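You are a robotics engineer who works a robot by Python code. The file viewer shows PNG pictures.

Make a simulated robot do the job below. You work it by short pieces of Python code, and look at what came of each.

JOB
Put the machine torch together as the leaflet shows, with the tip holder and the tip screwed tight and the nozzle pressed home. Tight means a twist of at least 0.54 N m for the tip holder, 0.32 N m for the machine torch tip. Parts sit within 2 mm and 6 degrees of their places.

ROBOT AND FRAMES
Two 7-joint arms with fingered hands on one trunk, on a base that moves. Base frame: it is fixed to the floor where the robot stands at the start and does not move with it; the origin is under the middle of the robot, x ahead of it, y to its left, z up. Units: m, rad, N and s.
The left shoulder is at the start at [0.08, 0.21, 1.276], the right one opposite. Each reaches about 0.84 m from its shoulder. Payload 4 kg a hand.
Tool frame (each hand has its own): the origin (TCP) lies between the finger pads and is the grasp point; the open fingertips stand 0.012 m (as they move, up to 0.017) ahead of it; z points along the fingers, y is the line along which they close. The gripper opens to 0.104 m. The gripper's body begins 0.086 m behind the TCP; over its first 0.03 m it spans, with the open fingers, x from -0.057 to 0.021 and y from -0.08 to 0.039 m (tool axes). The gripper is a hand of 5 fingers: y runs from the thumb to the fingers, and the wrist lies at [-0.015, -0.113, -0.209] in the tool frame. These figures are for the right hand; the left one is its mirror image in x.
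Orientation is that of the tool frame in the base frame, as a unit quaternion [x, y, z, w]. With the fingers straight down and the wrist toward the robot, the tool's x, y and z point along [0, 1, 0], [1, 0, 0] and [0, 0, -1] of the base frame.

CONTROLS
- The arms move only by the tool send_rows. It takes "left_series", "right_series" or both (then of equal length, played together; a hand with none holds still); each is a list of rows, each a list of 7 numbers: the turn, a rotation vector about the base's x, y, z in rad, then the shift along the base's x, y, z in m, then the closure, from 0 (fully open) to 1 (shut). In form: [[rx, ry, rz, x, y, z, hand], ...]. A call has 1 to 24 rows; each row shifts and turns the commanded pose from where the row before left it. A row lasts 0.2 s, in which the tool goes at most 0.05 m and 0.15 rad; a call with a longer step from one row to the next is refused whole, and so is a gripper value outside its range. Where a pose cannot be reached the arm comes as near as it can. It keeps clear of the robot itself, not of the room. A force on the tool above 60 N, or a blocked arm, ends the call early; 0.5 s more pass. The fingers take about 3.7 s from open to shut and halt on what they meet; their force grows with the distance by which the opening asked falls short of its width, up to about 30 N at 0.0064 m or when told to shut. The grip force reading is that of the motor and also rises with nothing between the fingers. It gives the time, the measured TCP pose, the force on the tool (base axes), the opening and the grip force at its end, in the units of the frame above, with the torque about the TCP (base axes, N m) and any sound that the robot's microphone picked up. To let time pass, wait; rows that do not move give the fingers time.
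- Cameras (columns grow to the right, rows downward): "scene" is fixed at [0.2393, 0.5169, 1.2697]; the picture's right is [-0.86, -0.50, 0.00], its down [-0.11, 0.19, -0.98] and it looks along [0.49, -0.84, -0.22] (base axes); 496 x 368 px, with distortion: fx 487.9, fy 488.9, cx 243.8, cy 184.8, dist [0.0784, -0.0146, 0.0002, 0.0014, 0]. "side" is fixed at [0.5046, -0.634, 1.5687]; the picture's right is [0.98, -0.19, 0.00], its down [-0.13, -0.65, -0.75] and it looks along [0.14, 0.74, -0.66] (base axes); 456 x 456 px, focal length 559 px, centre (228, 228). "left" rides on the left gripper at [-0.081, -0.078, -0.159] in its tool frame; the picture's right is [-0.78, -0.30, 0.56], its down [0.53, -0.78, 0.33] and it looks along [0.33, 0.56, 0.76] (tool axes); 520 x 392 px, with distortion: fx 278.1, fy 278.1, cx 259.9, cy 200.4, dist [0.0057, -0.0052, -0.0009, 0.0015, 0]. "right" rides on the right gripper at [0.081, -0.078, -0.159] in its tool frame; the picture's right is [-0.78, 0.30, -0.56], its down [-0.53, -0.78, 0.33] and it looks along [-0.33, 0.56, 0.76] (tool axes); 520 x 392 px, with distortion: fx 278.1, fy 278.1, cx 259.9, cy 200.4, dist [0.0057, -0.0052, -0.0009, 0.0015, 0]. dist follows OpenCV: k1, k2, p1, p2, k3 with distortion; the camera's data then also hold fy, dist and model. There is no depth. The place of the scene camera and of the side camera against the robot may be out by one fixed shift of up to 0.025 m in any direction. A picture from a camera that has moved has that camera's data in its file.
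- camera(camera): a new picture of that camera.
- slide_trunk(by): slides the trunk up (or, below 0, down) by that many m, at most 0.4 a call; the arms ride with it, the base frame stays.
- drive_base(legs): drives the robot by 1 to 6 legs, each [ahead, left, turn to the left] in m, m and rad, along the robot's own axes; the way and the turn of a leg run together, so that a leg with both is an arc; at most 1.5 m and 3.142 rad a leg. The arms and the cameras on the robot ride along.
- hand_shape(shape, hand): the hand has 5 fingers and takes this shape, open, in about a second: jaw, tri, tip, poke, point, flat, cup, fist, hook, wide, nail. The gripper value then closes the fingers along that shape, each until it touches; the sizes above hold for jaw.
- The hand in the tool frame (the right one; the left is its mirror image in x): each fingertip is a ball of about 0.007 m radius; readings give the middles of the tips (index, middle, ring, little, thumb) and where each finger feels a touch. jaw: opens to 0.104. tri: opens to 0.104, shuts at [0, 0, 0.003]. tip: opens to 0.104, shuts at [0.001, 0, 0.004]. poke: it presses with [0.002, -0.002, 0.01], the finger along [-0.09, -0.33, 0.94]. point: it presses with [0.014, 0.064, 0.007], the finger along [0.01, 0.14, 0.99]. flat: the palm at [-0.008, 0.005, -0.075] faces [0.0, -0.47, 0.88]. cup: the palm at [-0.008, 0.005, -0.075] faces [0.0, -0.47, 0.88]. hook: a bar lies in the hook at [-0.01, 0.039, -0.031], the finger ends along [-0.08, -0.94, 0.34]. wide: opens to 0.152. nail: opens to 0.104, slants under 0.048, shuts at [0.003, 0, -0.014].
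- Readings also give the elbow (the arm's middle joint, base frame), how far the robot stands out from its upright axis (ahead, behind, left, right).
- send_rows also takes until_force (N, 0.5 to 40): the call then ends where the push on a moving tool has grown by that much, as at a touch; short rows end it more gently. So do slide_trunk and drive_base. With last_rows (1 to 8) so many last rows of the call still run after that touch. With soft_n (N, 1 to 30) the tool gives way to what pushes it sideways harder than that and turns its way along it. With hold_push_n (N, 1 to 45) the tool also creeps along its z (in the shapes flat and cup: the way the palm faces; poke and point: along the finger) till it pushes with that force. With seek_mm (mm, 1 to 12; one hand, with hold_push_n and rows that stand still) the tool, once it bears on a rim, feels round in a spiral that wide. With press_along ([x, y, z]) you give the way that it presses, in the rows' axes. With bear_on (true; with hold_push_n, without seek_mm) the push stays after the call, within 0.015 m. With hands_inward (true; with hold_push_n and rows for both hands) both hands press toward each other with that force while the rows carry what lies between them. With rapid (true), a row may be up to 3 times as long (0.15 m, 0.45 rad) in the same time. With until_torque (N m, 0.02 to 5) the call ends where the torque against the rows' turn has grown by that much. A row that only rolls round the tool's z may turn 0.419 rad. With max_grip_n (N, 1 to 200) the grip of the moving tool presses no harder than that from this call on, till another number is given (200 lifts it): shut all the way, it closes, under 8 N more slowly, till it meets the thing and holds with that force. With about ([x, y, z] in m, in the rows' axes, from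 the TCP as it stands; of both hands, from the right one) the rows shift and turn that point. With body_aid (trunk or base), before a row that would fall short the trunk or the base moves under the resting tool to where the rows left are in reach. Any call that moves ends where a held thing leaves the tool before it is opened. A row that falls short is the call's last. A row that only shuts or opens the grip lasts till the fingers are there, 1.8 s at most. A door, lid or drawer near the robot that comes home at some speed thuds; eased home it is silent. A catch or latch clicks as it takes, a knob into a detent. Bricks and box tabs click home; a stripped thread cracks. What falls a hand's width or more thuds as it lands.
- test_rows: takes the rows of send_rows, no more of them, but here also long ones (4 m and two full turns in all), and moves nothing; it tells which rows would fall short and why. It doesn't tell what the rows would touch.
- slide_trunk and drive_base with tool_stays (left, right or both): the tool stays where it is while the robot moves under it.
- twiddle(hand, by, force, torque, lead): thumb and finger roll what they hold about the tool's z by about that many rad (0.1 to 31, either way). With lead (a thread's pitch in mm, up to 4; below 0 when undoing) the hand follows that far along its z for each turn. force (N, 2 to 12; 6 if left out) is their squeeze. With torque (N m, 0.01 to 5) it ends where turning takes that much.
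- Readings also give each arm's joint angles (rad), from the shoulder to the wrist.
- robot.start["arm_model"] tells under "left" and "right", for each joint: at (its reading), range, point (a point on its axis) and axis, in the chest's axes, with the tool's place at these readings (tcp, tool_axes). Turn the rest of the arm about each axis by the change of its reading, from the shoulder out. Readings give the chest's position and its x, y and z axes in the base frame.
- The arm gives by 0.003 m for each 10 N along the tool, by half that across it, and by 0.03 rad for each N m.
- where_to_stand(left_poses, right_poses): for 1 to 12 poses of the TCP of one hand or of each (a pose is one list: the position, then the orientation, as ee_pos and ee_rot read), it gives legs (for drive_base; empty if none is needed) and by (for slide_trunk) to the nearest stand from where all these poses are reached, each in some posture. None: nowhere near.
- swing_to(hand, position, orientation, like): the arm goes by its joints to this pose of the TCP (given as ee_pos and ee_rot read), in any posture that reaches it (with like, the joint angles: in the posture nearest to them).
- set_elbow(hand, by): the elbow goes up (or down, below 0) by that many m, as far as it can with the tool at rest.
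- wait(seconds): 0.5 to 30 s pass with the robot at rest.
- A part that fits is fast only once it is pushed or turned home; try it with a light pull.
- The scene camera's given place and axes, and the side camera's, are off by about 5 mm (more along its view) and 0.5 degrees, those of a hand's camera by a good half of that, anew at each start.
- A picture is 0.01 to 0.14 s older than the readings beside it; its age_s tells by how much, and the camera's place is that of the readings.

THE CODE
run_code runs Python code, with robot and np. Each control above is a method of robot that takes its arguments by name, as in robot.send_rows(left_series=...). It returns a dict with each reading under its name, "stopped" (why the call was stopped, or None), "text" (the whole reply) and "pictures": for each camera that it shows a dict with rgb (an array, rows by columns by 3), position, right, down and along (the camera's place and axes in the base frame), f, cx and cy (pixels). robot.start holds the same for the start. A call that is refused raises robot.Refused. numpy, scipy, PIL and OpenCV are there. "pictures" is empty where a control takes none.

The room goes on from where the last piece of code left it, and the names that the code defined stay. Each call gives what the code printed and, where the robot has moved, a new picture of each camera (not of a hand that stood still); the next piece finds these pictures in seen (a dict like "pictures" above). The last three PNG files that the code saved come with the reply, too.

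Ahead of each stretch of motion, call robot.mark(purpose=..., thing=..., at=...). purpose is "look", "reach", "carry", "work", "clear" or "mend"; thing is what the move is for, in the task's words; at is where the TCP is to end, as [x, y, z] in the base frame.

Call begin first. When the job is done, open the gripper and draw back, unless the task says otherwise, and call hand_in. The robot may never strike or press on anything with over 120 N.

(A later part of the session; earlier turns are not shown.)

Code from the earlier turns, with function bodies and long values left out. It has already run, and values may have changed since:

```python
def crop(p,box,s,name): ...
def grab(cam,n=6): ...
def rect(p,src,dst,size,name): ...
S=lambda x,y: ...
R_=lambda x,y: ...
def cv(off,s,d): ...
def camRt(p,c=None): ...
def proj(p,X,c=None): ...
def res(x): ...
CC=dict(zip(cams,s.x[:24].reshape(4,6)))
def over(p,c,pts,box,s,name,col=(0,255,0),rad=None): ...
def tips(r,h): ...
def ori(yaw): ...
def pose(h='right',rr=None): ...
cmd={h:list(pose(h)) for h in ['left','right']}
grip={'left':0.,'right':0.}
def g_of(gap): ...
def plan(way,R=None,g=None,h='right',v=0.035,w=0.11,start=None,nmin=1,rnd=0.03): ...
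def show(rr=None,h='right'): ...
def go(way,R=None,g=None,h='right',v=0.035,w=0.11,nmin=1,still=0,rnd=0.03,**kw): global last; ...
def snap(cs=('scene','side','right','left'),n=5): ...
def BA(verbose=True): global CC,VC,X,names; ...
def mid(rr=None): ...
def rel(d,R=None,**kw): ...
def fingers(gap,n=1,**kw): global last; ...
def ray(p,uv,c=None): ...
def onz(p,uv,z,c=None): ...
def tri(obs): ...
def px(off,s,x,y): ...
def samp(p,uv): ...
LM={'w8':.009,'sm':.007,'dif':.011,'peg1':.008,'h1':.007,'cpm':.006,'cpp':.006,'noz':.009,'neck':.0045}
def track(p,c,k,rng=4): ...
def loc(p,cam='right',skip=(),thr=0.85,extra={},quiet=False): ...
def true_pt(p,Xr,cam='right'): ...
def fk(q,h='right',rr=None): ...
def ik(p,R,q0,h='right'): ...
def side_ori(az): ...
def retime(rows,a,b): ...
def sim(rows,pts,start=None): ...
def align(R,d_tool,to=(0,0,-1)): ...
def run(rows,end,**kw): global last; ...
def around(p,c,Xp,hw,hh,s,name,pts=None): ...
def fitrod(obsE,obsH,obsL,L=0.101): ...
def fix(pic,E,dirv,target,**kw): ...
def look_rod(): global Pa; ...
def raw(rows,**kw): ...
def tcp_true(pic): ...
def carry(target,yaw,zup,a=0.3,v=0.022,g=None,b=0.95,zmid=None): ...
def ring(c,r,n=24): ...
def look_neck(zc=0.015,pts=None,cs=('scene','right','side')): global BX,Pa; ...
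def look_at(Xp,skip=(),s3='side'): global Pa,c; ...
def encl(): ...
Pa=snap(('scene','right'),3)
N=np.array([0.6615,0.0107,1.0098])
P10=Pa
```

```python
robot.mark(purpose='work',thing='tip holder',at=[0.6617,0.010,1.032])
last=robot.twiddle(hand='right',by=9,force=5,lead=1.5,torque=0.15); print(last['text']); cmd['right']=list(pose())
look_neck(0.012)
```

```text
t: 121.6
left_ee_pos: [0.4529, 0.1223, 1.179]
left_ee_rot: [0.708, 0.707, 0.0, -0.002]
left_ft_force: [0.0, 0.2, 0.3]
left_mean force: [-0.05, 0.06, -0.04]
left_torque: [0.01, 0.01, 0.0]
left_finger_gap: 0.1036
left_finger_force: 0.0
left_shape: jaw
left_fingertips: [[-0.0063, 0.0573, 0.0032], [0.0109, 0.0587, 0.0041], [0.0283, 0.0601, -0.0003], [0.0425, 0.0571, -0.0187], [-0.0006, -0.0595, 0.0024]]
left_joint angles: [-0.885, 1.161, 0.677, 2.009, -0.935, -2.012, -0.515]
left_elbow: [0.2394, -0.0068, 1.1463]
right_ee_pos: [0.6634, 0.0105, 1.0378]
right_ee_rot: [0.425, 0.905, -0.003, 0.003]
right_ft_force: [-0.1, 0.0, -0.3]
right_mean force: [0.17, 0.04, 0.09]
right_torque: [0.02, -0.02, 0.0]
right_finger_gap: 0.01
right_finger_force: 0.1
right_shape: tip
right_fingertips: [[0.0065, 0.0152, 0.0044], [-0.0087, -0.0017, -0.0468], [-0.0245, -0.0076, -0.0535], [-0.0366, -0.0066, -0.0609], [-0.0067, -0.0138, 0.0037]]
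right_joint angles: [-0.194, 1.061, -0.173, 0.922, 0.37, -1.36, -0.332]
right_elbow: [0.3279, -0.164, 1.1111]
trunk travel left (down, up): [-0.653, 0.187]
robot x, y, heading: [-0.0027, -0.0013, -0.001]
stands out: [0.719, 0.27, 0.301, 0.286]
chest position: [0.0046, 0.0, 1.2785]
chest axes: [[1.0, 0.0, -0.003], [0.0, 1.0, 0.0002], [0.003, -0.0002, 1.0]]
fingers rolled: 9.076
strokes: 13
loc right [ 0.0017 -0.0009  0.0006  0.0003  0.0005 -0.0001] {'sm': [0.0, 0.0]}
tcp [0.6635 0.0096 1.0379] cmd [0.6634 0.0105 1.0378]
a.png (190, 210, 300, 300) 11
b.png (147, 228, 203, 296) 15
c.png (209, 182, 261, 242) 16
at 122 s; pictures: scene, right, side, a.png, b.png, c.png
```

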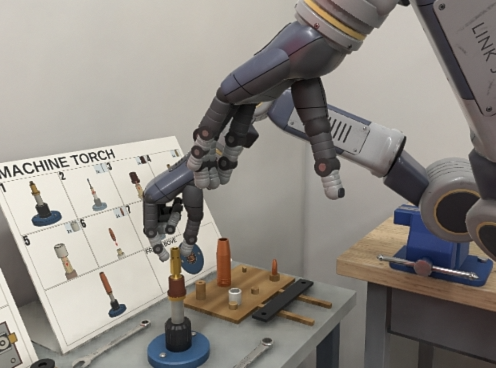

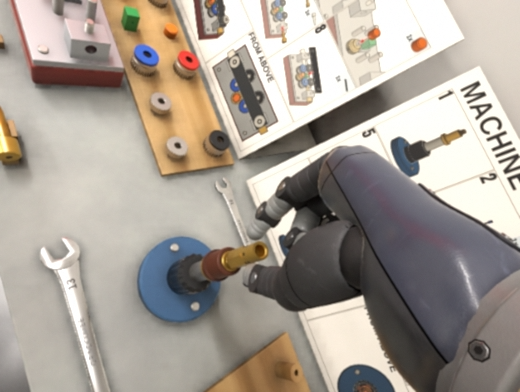

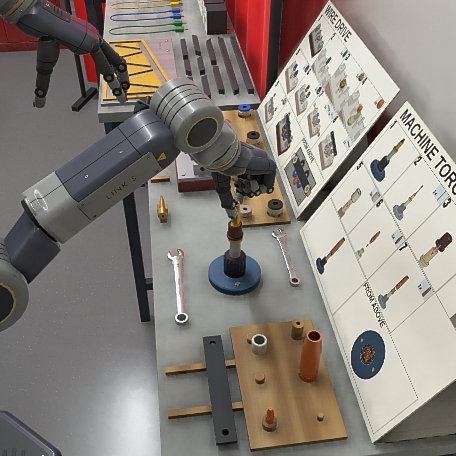

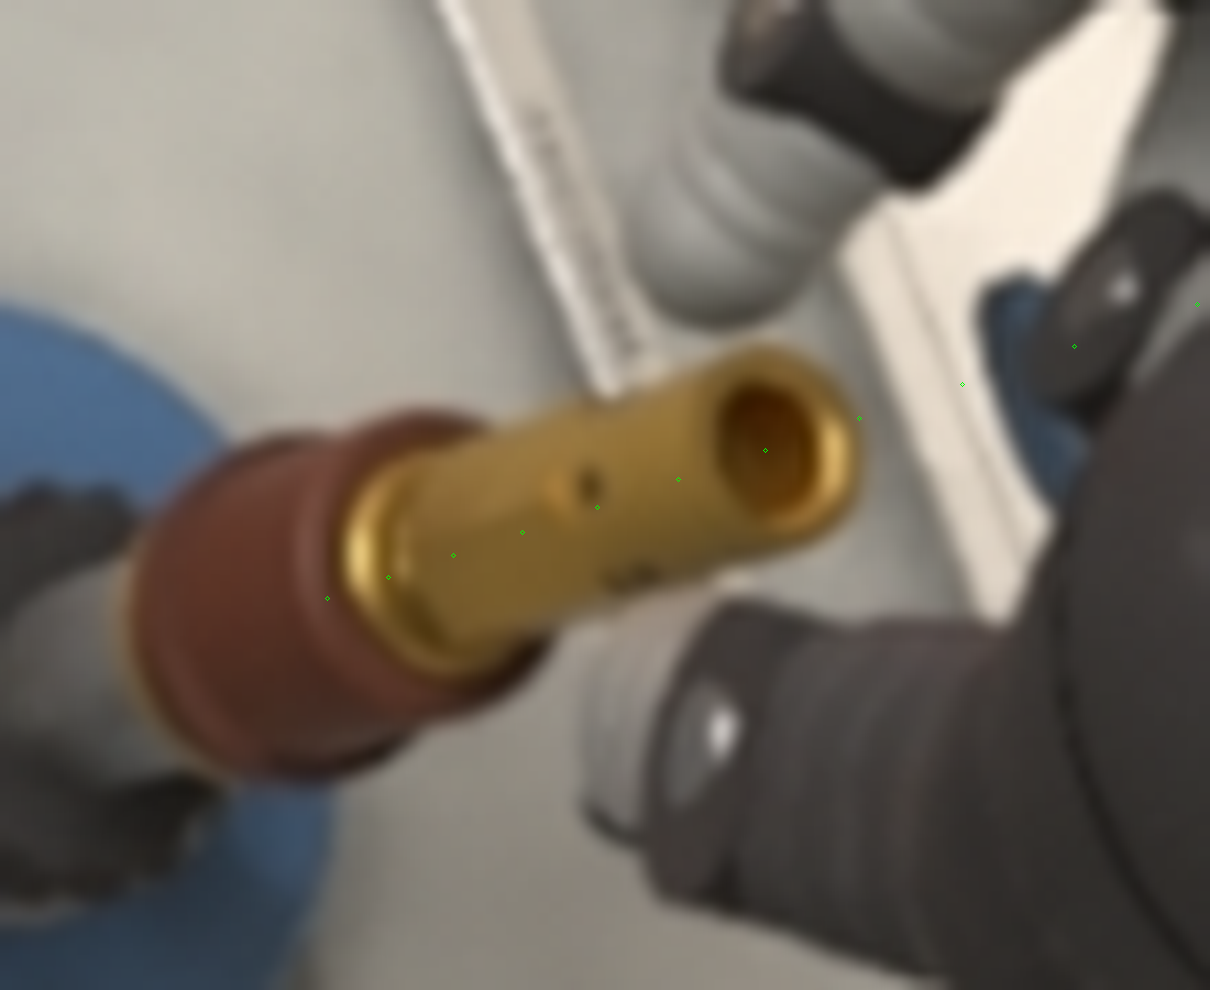

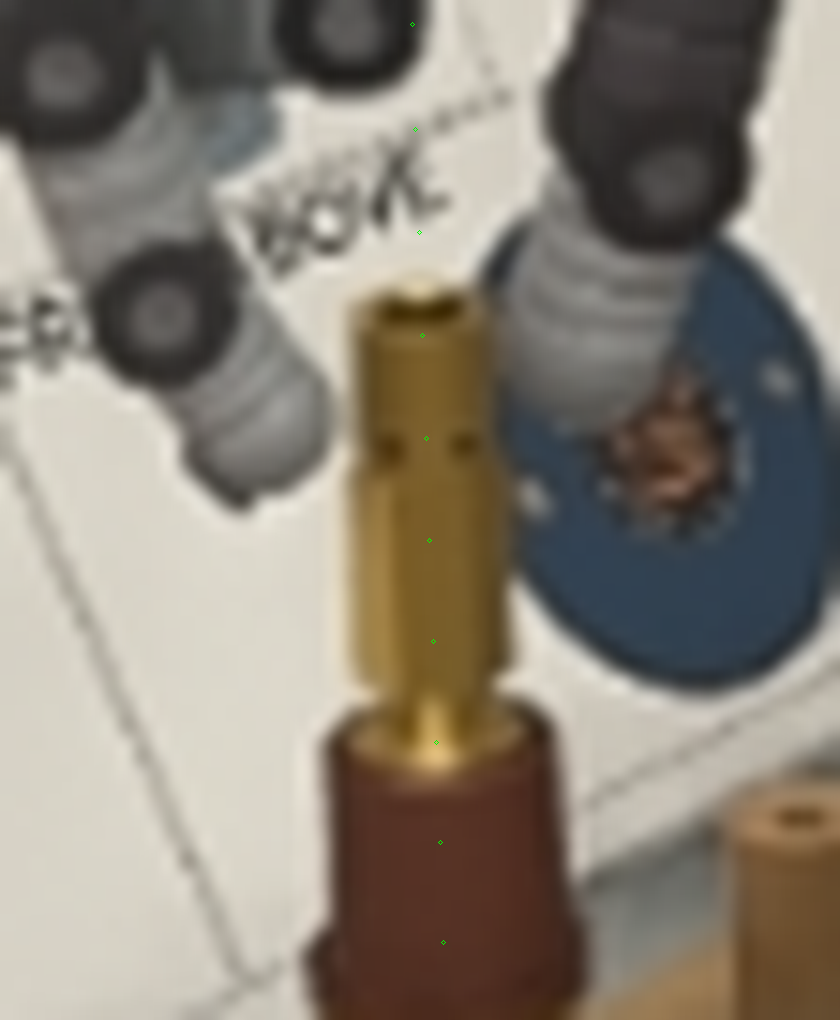

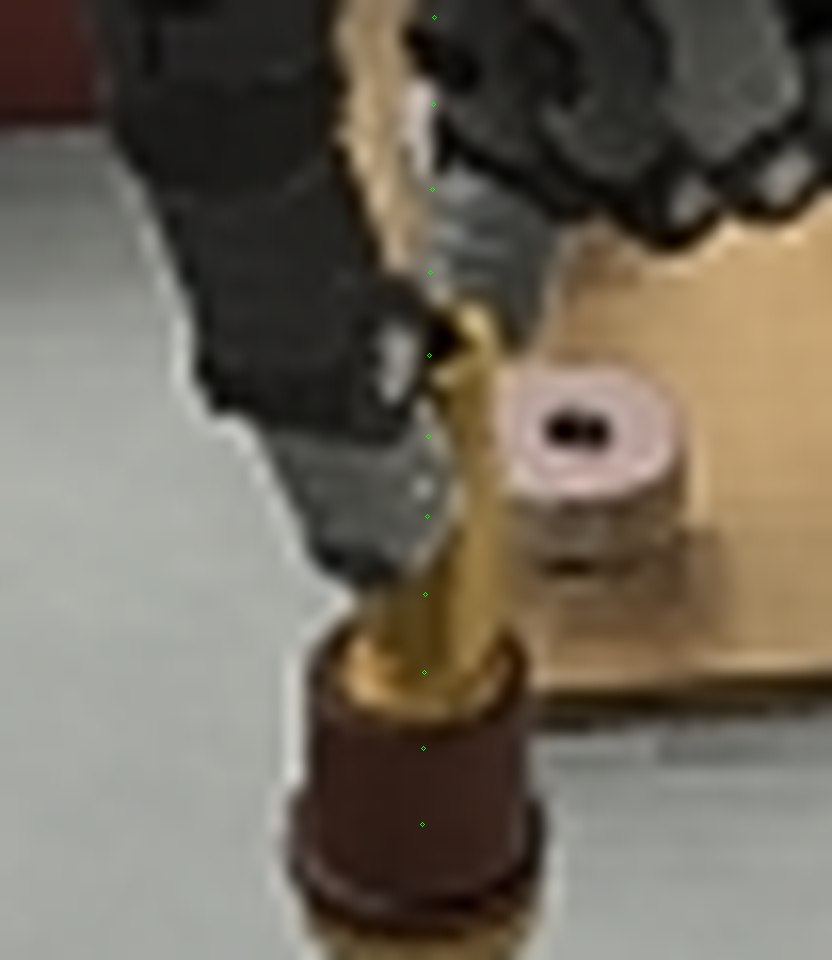

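```python
def twid(**kw):
    global last
    last=robot.twiddle(hand='right',**kw); show(); cmd['right']=list(pose())
    print([l for l in last['text'].split('\n') if not l.startswith(('left_','right_','chest','trunk','robot','stands'))])
twid(by=31,force=6,lead=1.5,torque=0.66)
look_neck(0.012)
```

```text
t 211.6 pos [0.6665 0.0114 1.0331] rpy [ -0.35  -0.22 -40.97] F [0.1, -0.4, 0.1] T [-0.01, 0.0, 0.04] gap 0.0155 gf 0.1 stop None
  idx [0.0006, 0.0118, 0.0039] th [0.0006, -0.0154, 0.0022] q [-0.459, 1.25, -0.272, 0.543, -0.365, -1.583, 1.246]
   left_mean force [0.27, -0.34, -0.06]
   right_mean force [0.59, 0.22, 0.1]
   fingers rolled 23.736
   strokes 30
['t: 211.6', 'fingers rolled: 23.736', 'strokes: 30']
loc right [ 0.0075 -0.008  -0.0086  0.0001  0.0002 -0.0071] {'w8': [-0.1, -0.1], 'tip': [0.2, 0.3]}
tcp [0.6631 0.0151 1.0389] cmd [0.6665 0.0114 1.0331]
a.png (196, 212, 306, 302) 11
b.png (147, 228, 203, 296) 15
c.png (209, 182, 261, 242) 16
at 212 s; pictures: scene, right, side, a.png, b.png, c.png
```

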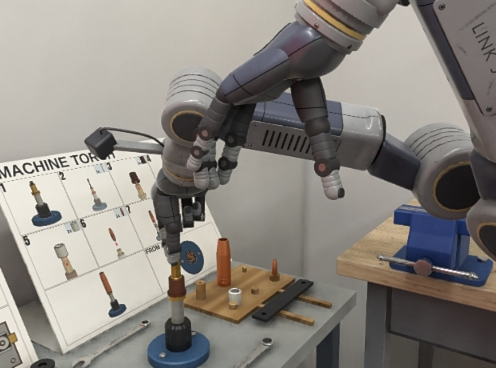

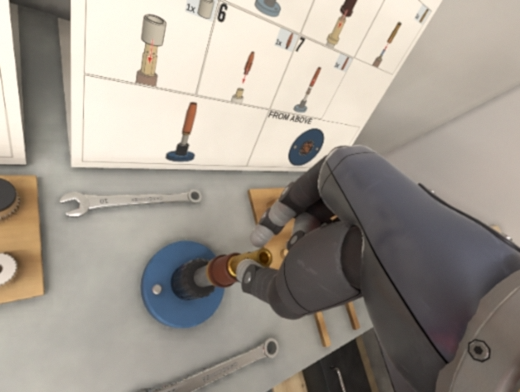

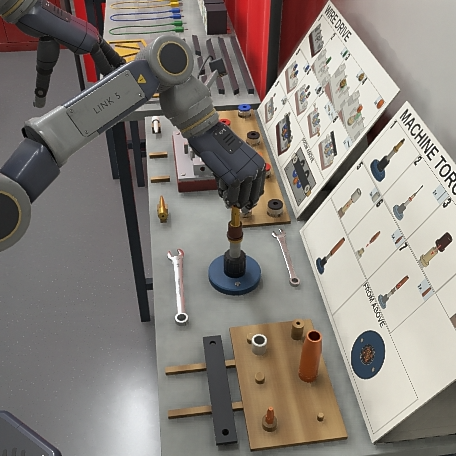

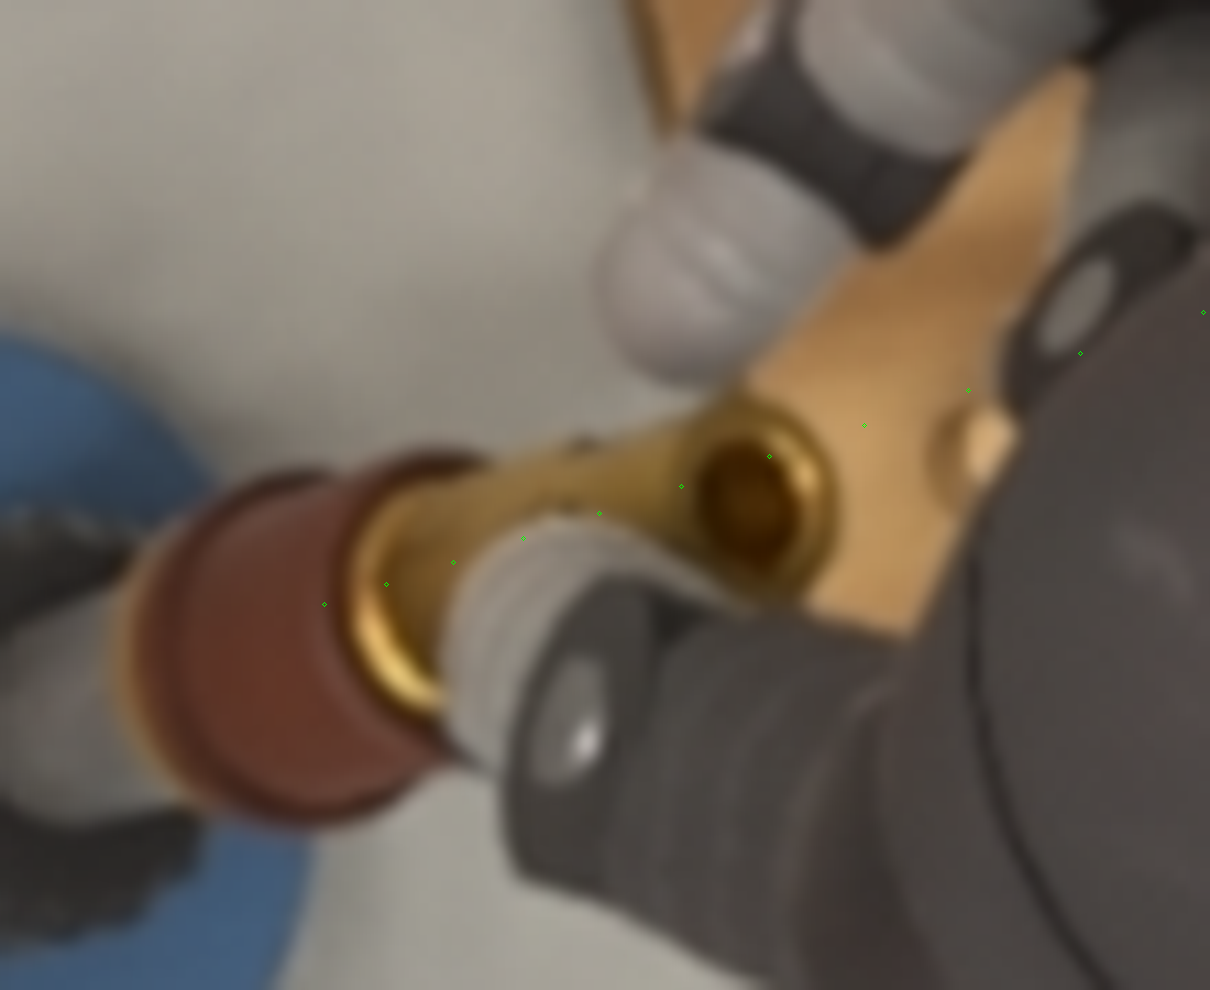

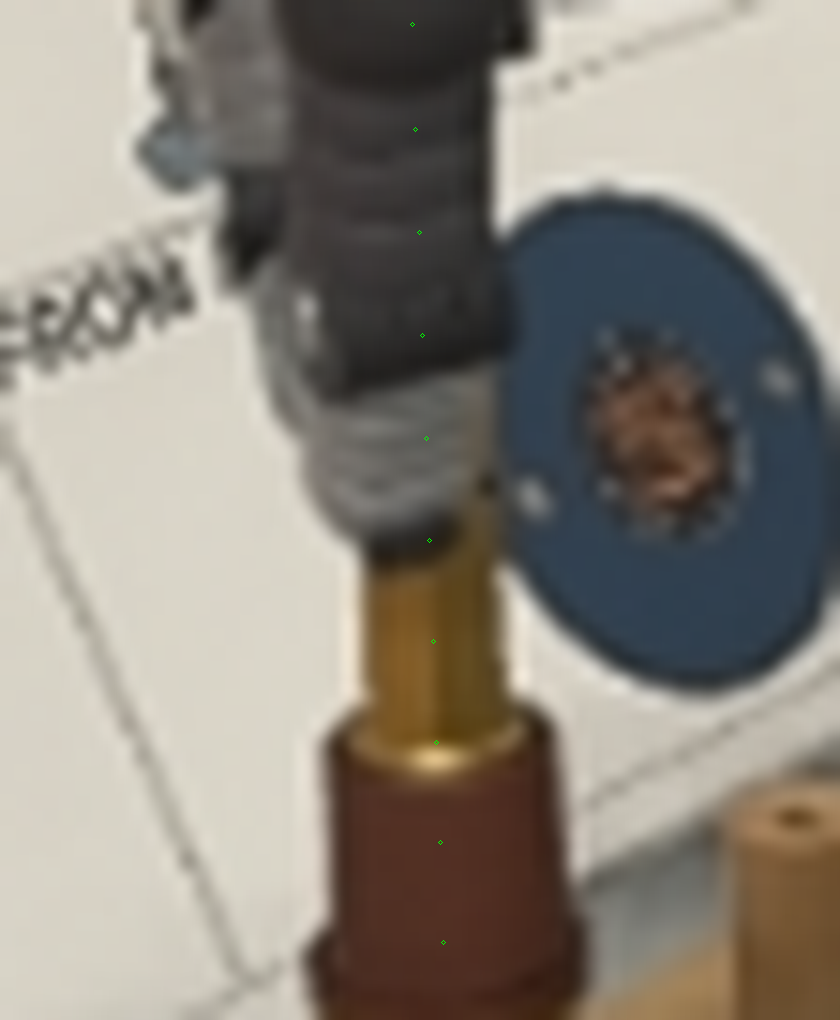

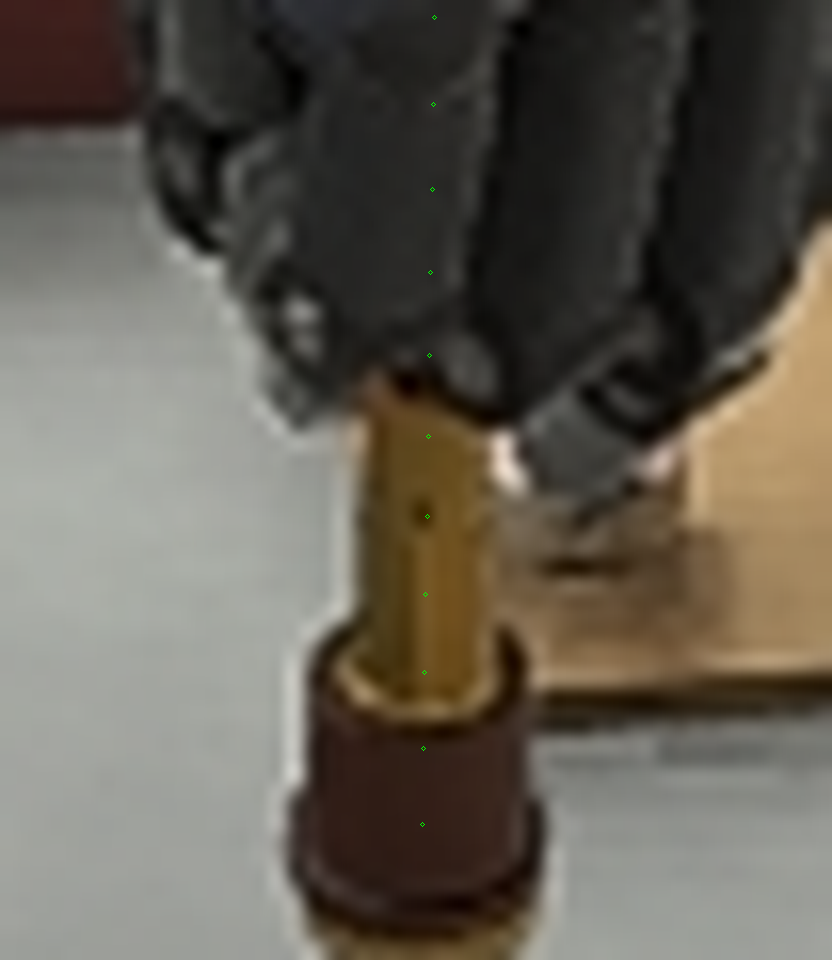

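```python
print(last['text'])
P11=snap(n=5)
around(P11['left'],CC['left'],N+[0,0,.01],40,40,12,'a.png')
crop(P11['right'],(120,300,330,392),6,'b.png')
crop(P10['right'],(20,220,150,392),7,'c.png')
```

```text
t: 211.6
left_ee_pos: [0.4529, 0.1227, 1.1789]
left_ee_rot: [0.708, 0.707, 0.0, -0.001]
left_ft_force: [-0.5, 0.8, -0.2]
left_mean force: [0.27, -0.34, -0.06]
left_torque: [-0.01, -0.02, 0.0]
left_finger_gap: 0.1036
left_finger_force: 0.1
left_shape: jaw
left_fingertips: [[-0.0063, 0.0573, 0.0032], [0.0109, 0.0587, 0.0041], [0.0283, 0.0601, -0.0003], [0.0425, 0.0571, -0.0187], [-0.0006, -0.0595, 0.0024]]
left_joint angles: [-0.887, 1.161, 0.679, 2.011, -0.935, -2.012, -0.513]
left_elbow: [0.2415, -0.008, 1.1432]
right_ee_pos: [0.6665, 0.0114, 1.0331]
right_ee_rot: [0.91, 0.415, -0.002, 0.003]
right_ft_force: [0.1, -0.4, 0.1]
right_mean force: [0.59, 0.22, 0.1]
right_torque: [-0.01, 0.0, 0.04]
right_finger_gap: 0.0155
right_finger_force: 0.1
right_shape: tip
right_fingertips: [[0.0006, 0.0118, 0.0039], [-0.008, -0.0036, -0.0549], [-0.0252, -0.0048, -0.0609], [-0.0366, -0.0058, -0.0668], [0.0006, -0.0154, 0.0022]]
right_joint angles: [-0.459, 1.25, -0.272, 0.543, -0.365, -1.583, 1.246]
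right_elbow: [0.3331, -0.0898, 1.1624]
trunk travel left (down, up): [-0.653, 0.187]
robot x, y, heading: [-0.0027, -0.0013, -0.001]
stands out: [0.71, 0.27, 0.301, 0.296]
chest position: [0.0046, 0.0004, 1.2789]
chest axes: [[1.0, 0.0, -0.003], [0.0, 1.0, -0.0002], [0.003, 0.0002, 1.0]]
fingers rolled: 23.736
strokes: 30
a.png (303, 61, 383, 141) 12
at 212 s; pictures: a.png, b.png, c.png
```

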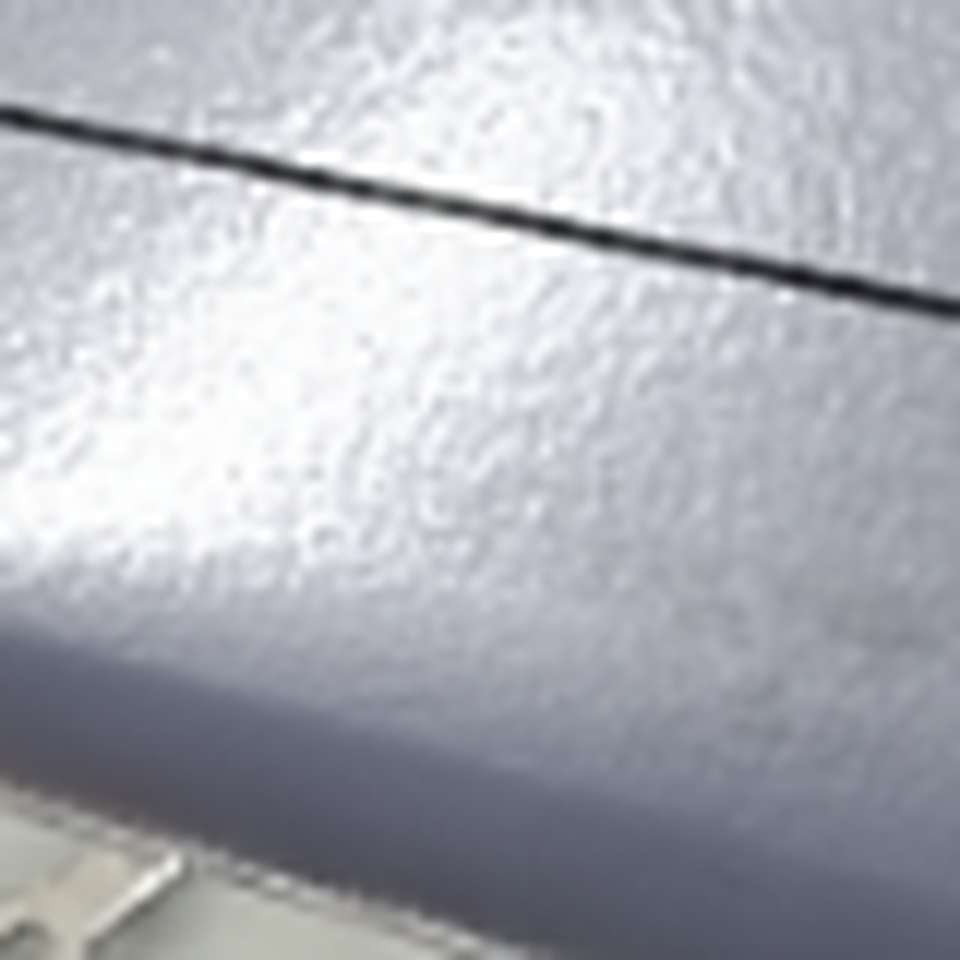

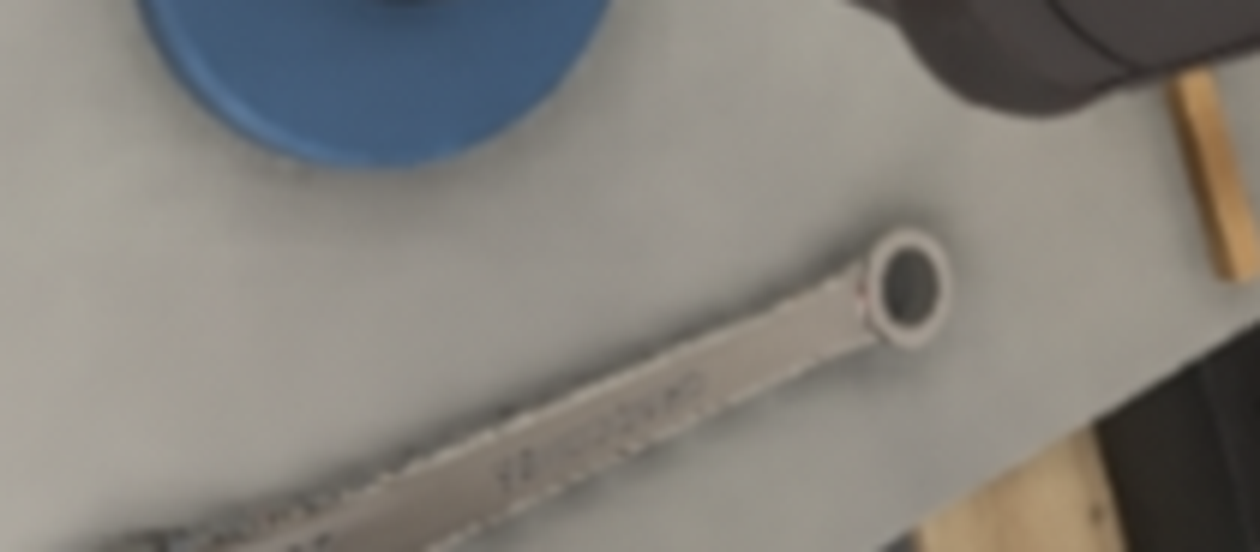

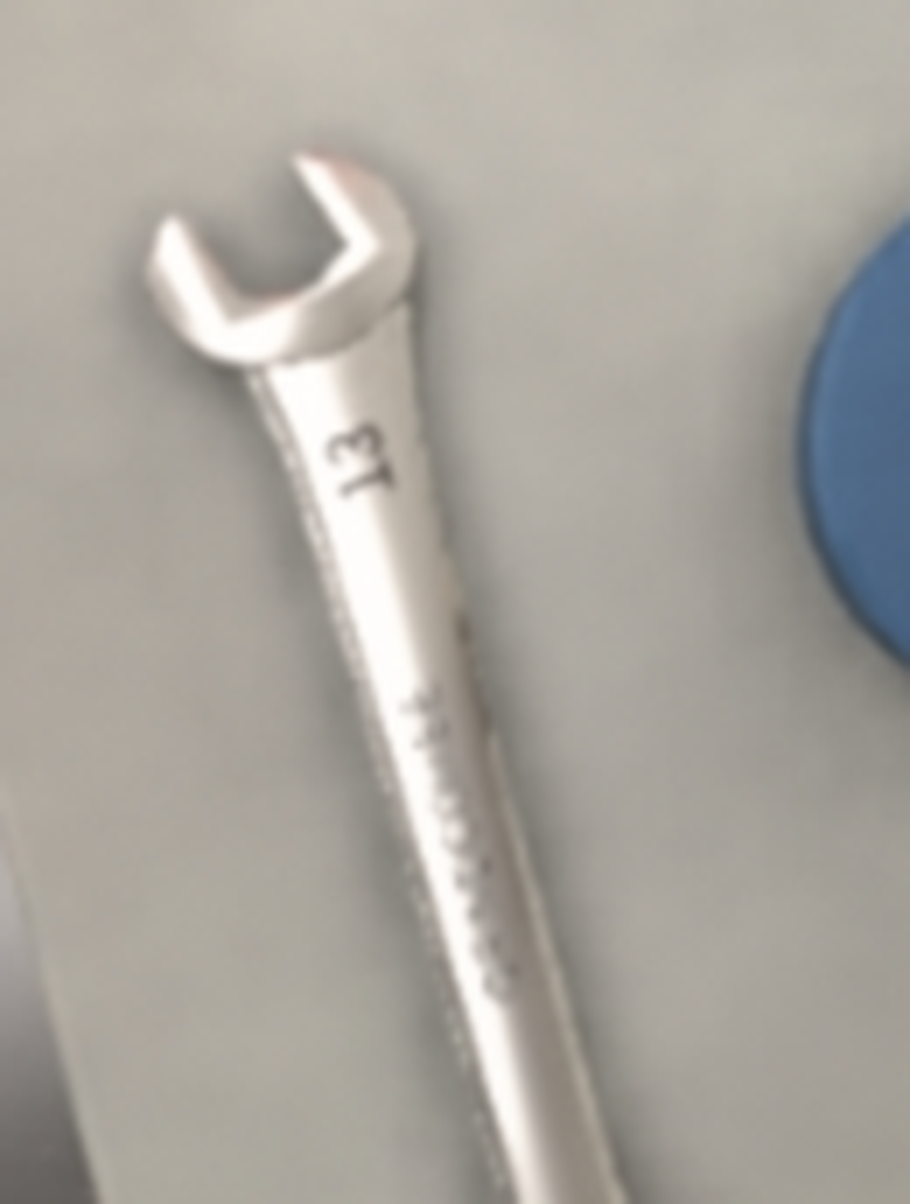

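```python
LM.pop('tip',None); LM.pop('hold',None)
robot.mark(purpose='work',thing='tip holder',at=[0.6618,0.0104,1.021])
fingers(0.026)
p=cmd['right'][0]
go([[0.6622,0.0112,1.0215]],ori(45),w=0.14)
look_neck(0.012)
```

```text
t 212.5 pos [0.6667 0.0114 1.0332] rpy [ -0.35  -0.22 -40.97] F [-0.5, 1.0, -0.9] T [0.0, -0.02, -0.01] gap 0.0256 gf 0.1 stop None
  idx [0.0006, 0.0199, 0.0041] th [0.0002, -0.021, 0.0036] q [-0.459, 1.25, -0.272, 0.543, -0.365, -1.583, 1.246]
   left_mean force [-0.22, -0.23, -0.02]
   right_mean force [0.09, 0.07, 0.04]
   right joints allow a turn about the tool's z of [0.175, -2.094]
t 215.7 pos [0.6628 0.0119 1.0215] rpy [ 0.34 -0.23 44.72] F [-0.1, 0.0, 0.3] T [0.03, 0.01, -0.01] gap 0.0254 gf 0.0 stop None
  idx [0.0006, 0.0199, 0.0041] th [0.0002, -0.021, 0.0036] q [-0.169, 1.059, -0.199, 0.866, 0.464, -1.318, -0.436]
   right joints allow a turn about the tool's z of [1.745, -0.698]
loc right [ 0.0005 -0.0002  0.0002  0.0001  0.0001 -0.    ] {'sm': [0.0, 0.0]}
tcp [0.6628 0.0116 1.0215] cmd [0.6622 0.0112 1.0215]
a.png (201, 210, 311, 300) 11
b.png (147, 228, 203, 296) 15
c.png (209, 182, 261, 242) 16
at 216 s; pictures: scene, right, side, a.png, b.png, c.png
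```

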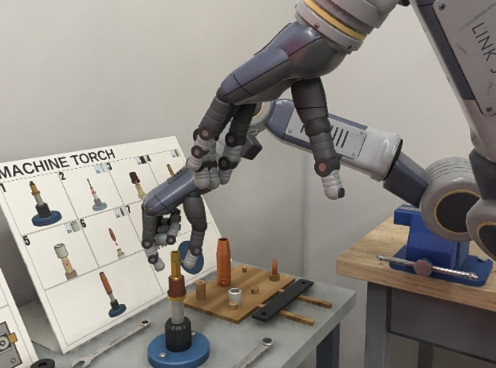

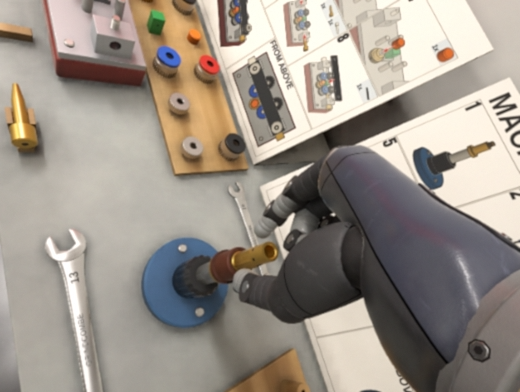

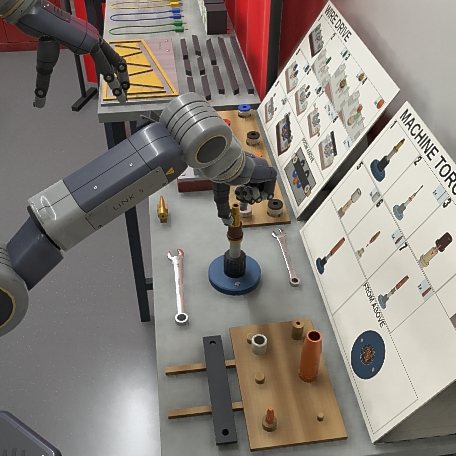

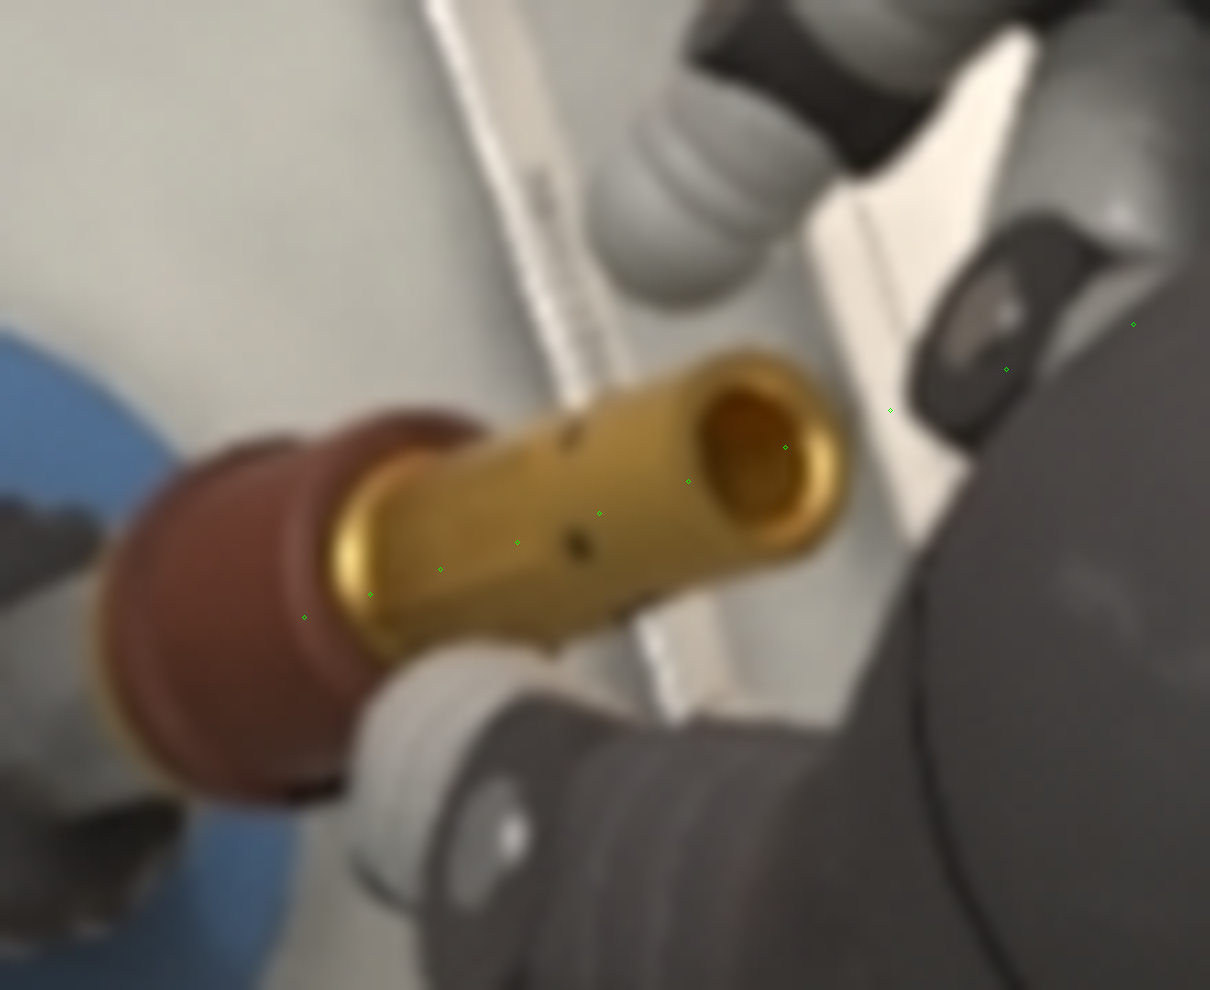

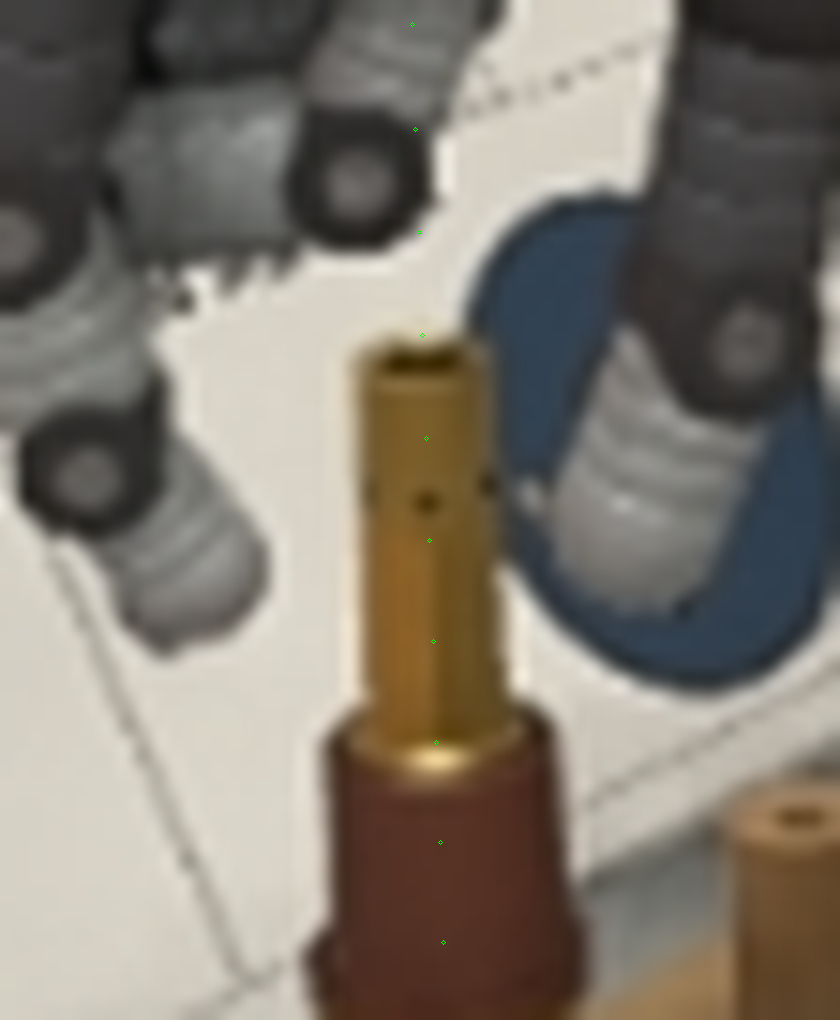

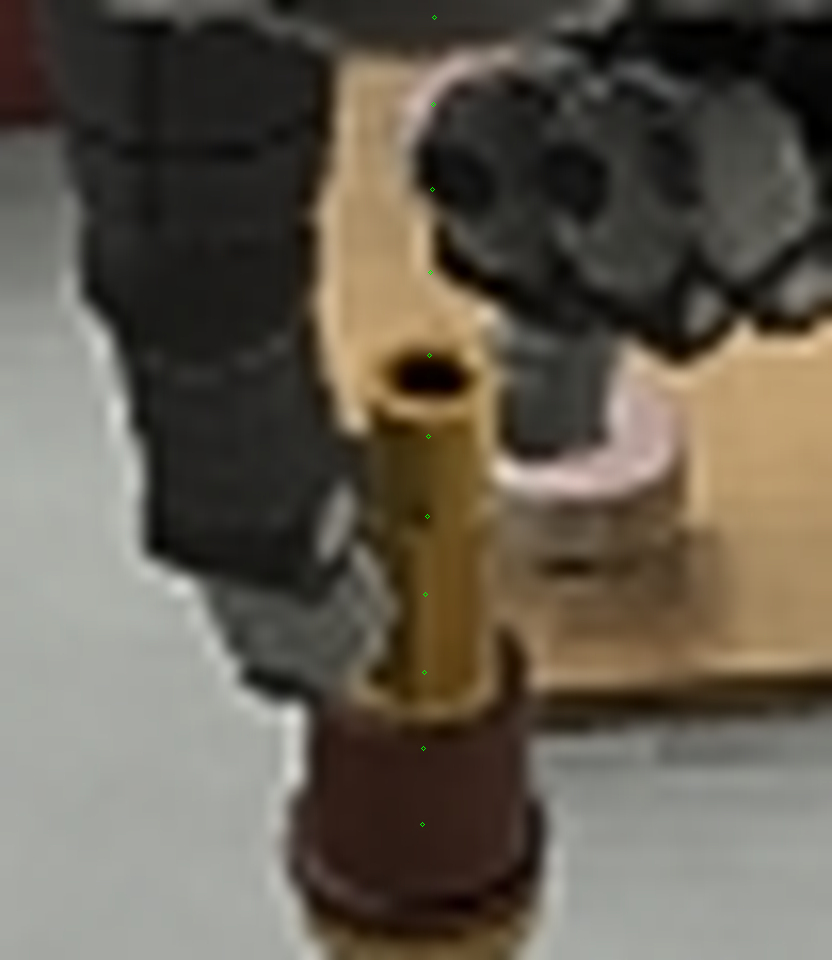

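```python
P12=Pa
rel([-0.0009,-0.0012,-0.0015],g=1.0,still=6,max_grip_n=200)
for i in range(5):
    raw([[0,0,-0.07,0,0,0]]*2,until_torque=0.6)
    if last['stopped'] or last['right_torque'][2]>0.62 or last['right_finger_gap']<0.003: break
look_neck(0.012)
```

```text
t 217.6 pos [0.6612 0.0116 1.0204] rpy [ 0.39 -0.33 44.57] F [0.2, -1.7, 0.9] T [-0.03, -0.02, -0.03] gap 0.0035 gf 30.1 stop None
  idx [0.0012, 0.0101, 0.004] th [0.001, -0.0107, 0.0026] q [-0.166, 1.047, -0.199, 0.878, 0.463, -1.319, -0.435]
   left_mean force [0.01, 0.0, -0.15]
   right_mean force [-0.16, -0.42, 0.02]
   right_touch [[0.0003, 0.0072, 0.0039], None, None, None, [0.0001, -0.0057, 0.0028]]
   right joints allow a turn about the tool's z of [1.745, -0.698]
t 218.5 pos [0.6608 0.012  1.0204] rpy [ 0.31 -0.36 36.66] F [-1.4, 0.8, 1.1] T [0.03, -0.06, 0.01] gap 0.0036 gf 30.7 stop None
  idx [0.0012, 0.0101, 0.004] th [-0.0007, -0.0114, 0.0033] q [-0.18, 1.019, -0.211, 0.935, 0.37, -1.309, -0.265]
   right_touch [[0.0009, 0.0071, 0.0042], None, None, None, [-0.0007, -0.0059, 0.0024]]
   right joints allow a turn about the tool's z of [1.571, -0.873]
t 219.3 pos [0.6604 0.0116 1.0208] rpy [ 0.39 -0.43 28.82] F [-1.8, 1.5, 0.1] T [0.02, -0.02, 0.04] gap 0.0033 gf 29.9 stop None
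  idx [0.0012, 0.0101, 0.004] th [-0.003, -0.0112, 0.0031] q [-0.201, 0.993, -0.222, 0.983, 0.271, -1.306, -0.098]
   right_touch [[0.0016, 0.0059, 0.0038], None, None, None, [-0.0015, -0.0062, 0.0035]]
   right joints allow a turn about the tool's z of [1.396, -0.873]
t 220.2 pos [0.6606 0.0121 1.0209] rpy [ 0.55 -0.6  20.77] F [-2.9, 1.7, -0.8] T [0.03, -0.02, 0.1] gap 0.003 gf 30.3 stop None
  idx [0.0018, 0.0089, 0.0041] th [-0.0046, -0.0107, 0.0033] q [-0.223, 0.983, -0.23, 1.005, 0.171, -1.312, 0.072]
   right_touch [[0.0015, 0.0067, 0.0042], None, None, None, [-0.0032, -0.0058, 0.0021]]
   right joints allow a turn about the tool's z of [1.396, -1.047]
t 221.0 pos [0.6613 0.0139 1.02  ] rpy [ 0.05 -0.25 12.82] F [-2.8, 1.2, -0.2] T [0.04, -0.03, 0.15] gap 0.0028 gf 29.8 stop None
  idx [0.0018, 0.0089, 0.0041] th [-0.0046, -0.0114, 0.0032] q [-0.253, 0.984, -0.241, 1.005, 0.063, -1.332, 0.239]
   right_touch [[0.0002, 0.006, 0.0042], None, None, None, [-0.0034, -0.0073, 0.0026]]
   right joints allow a turn about the tool's z of [1.222, -1.222]
loc right [-0.0003 -0.0016  0.0004  0.0005 -0.0001  0.0001] {'sm': [0.0, -0.0]}
tcp [0.6618 0.0134 1.0204] cmd [0.6613 0.01   1.02  ]
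a.png (204, 207, 314, 297) 11
b.png (147, 228, 203, 296) 15
c.png (209, 182, 261, 242) 16
at 221 s; pictures: scene, right, side, a.png, b.png, c.png
```

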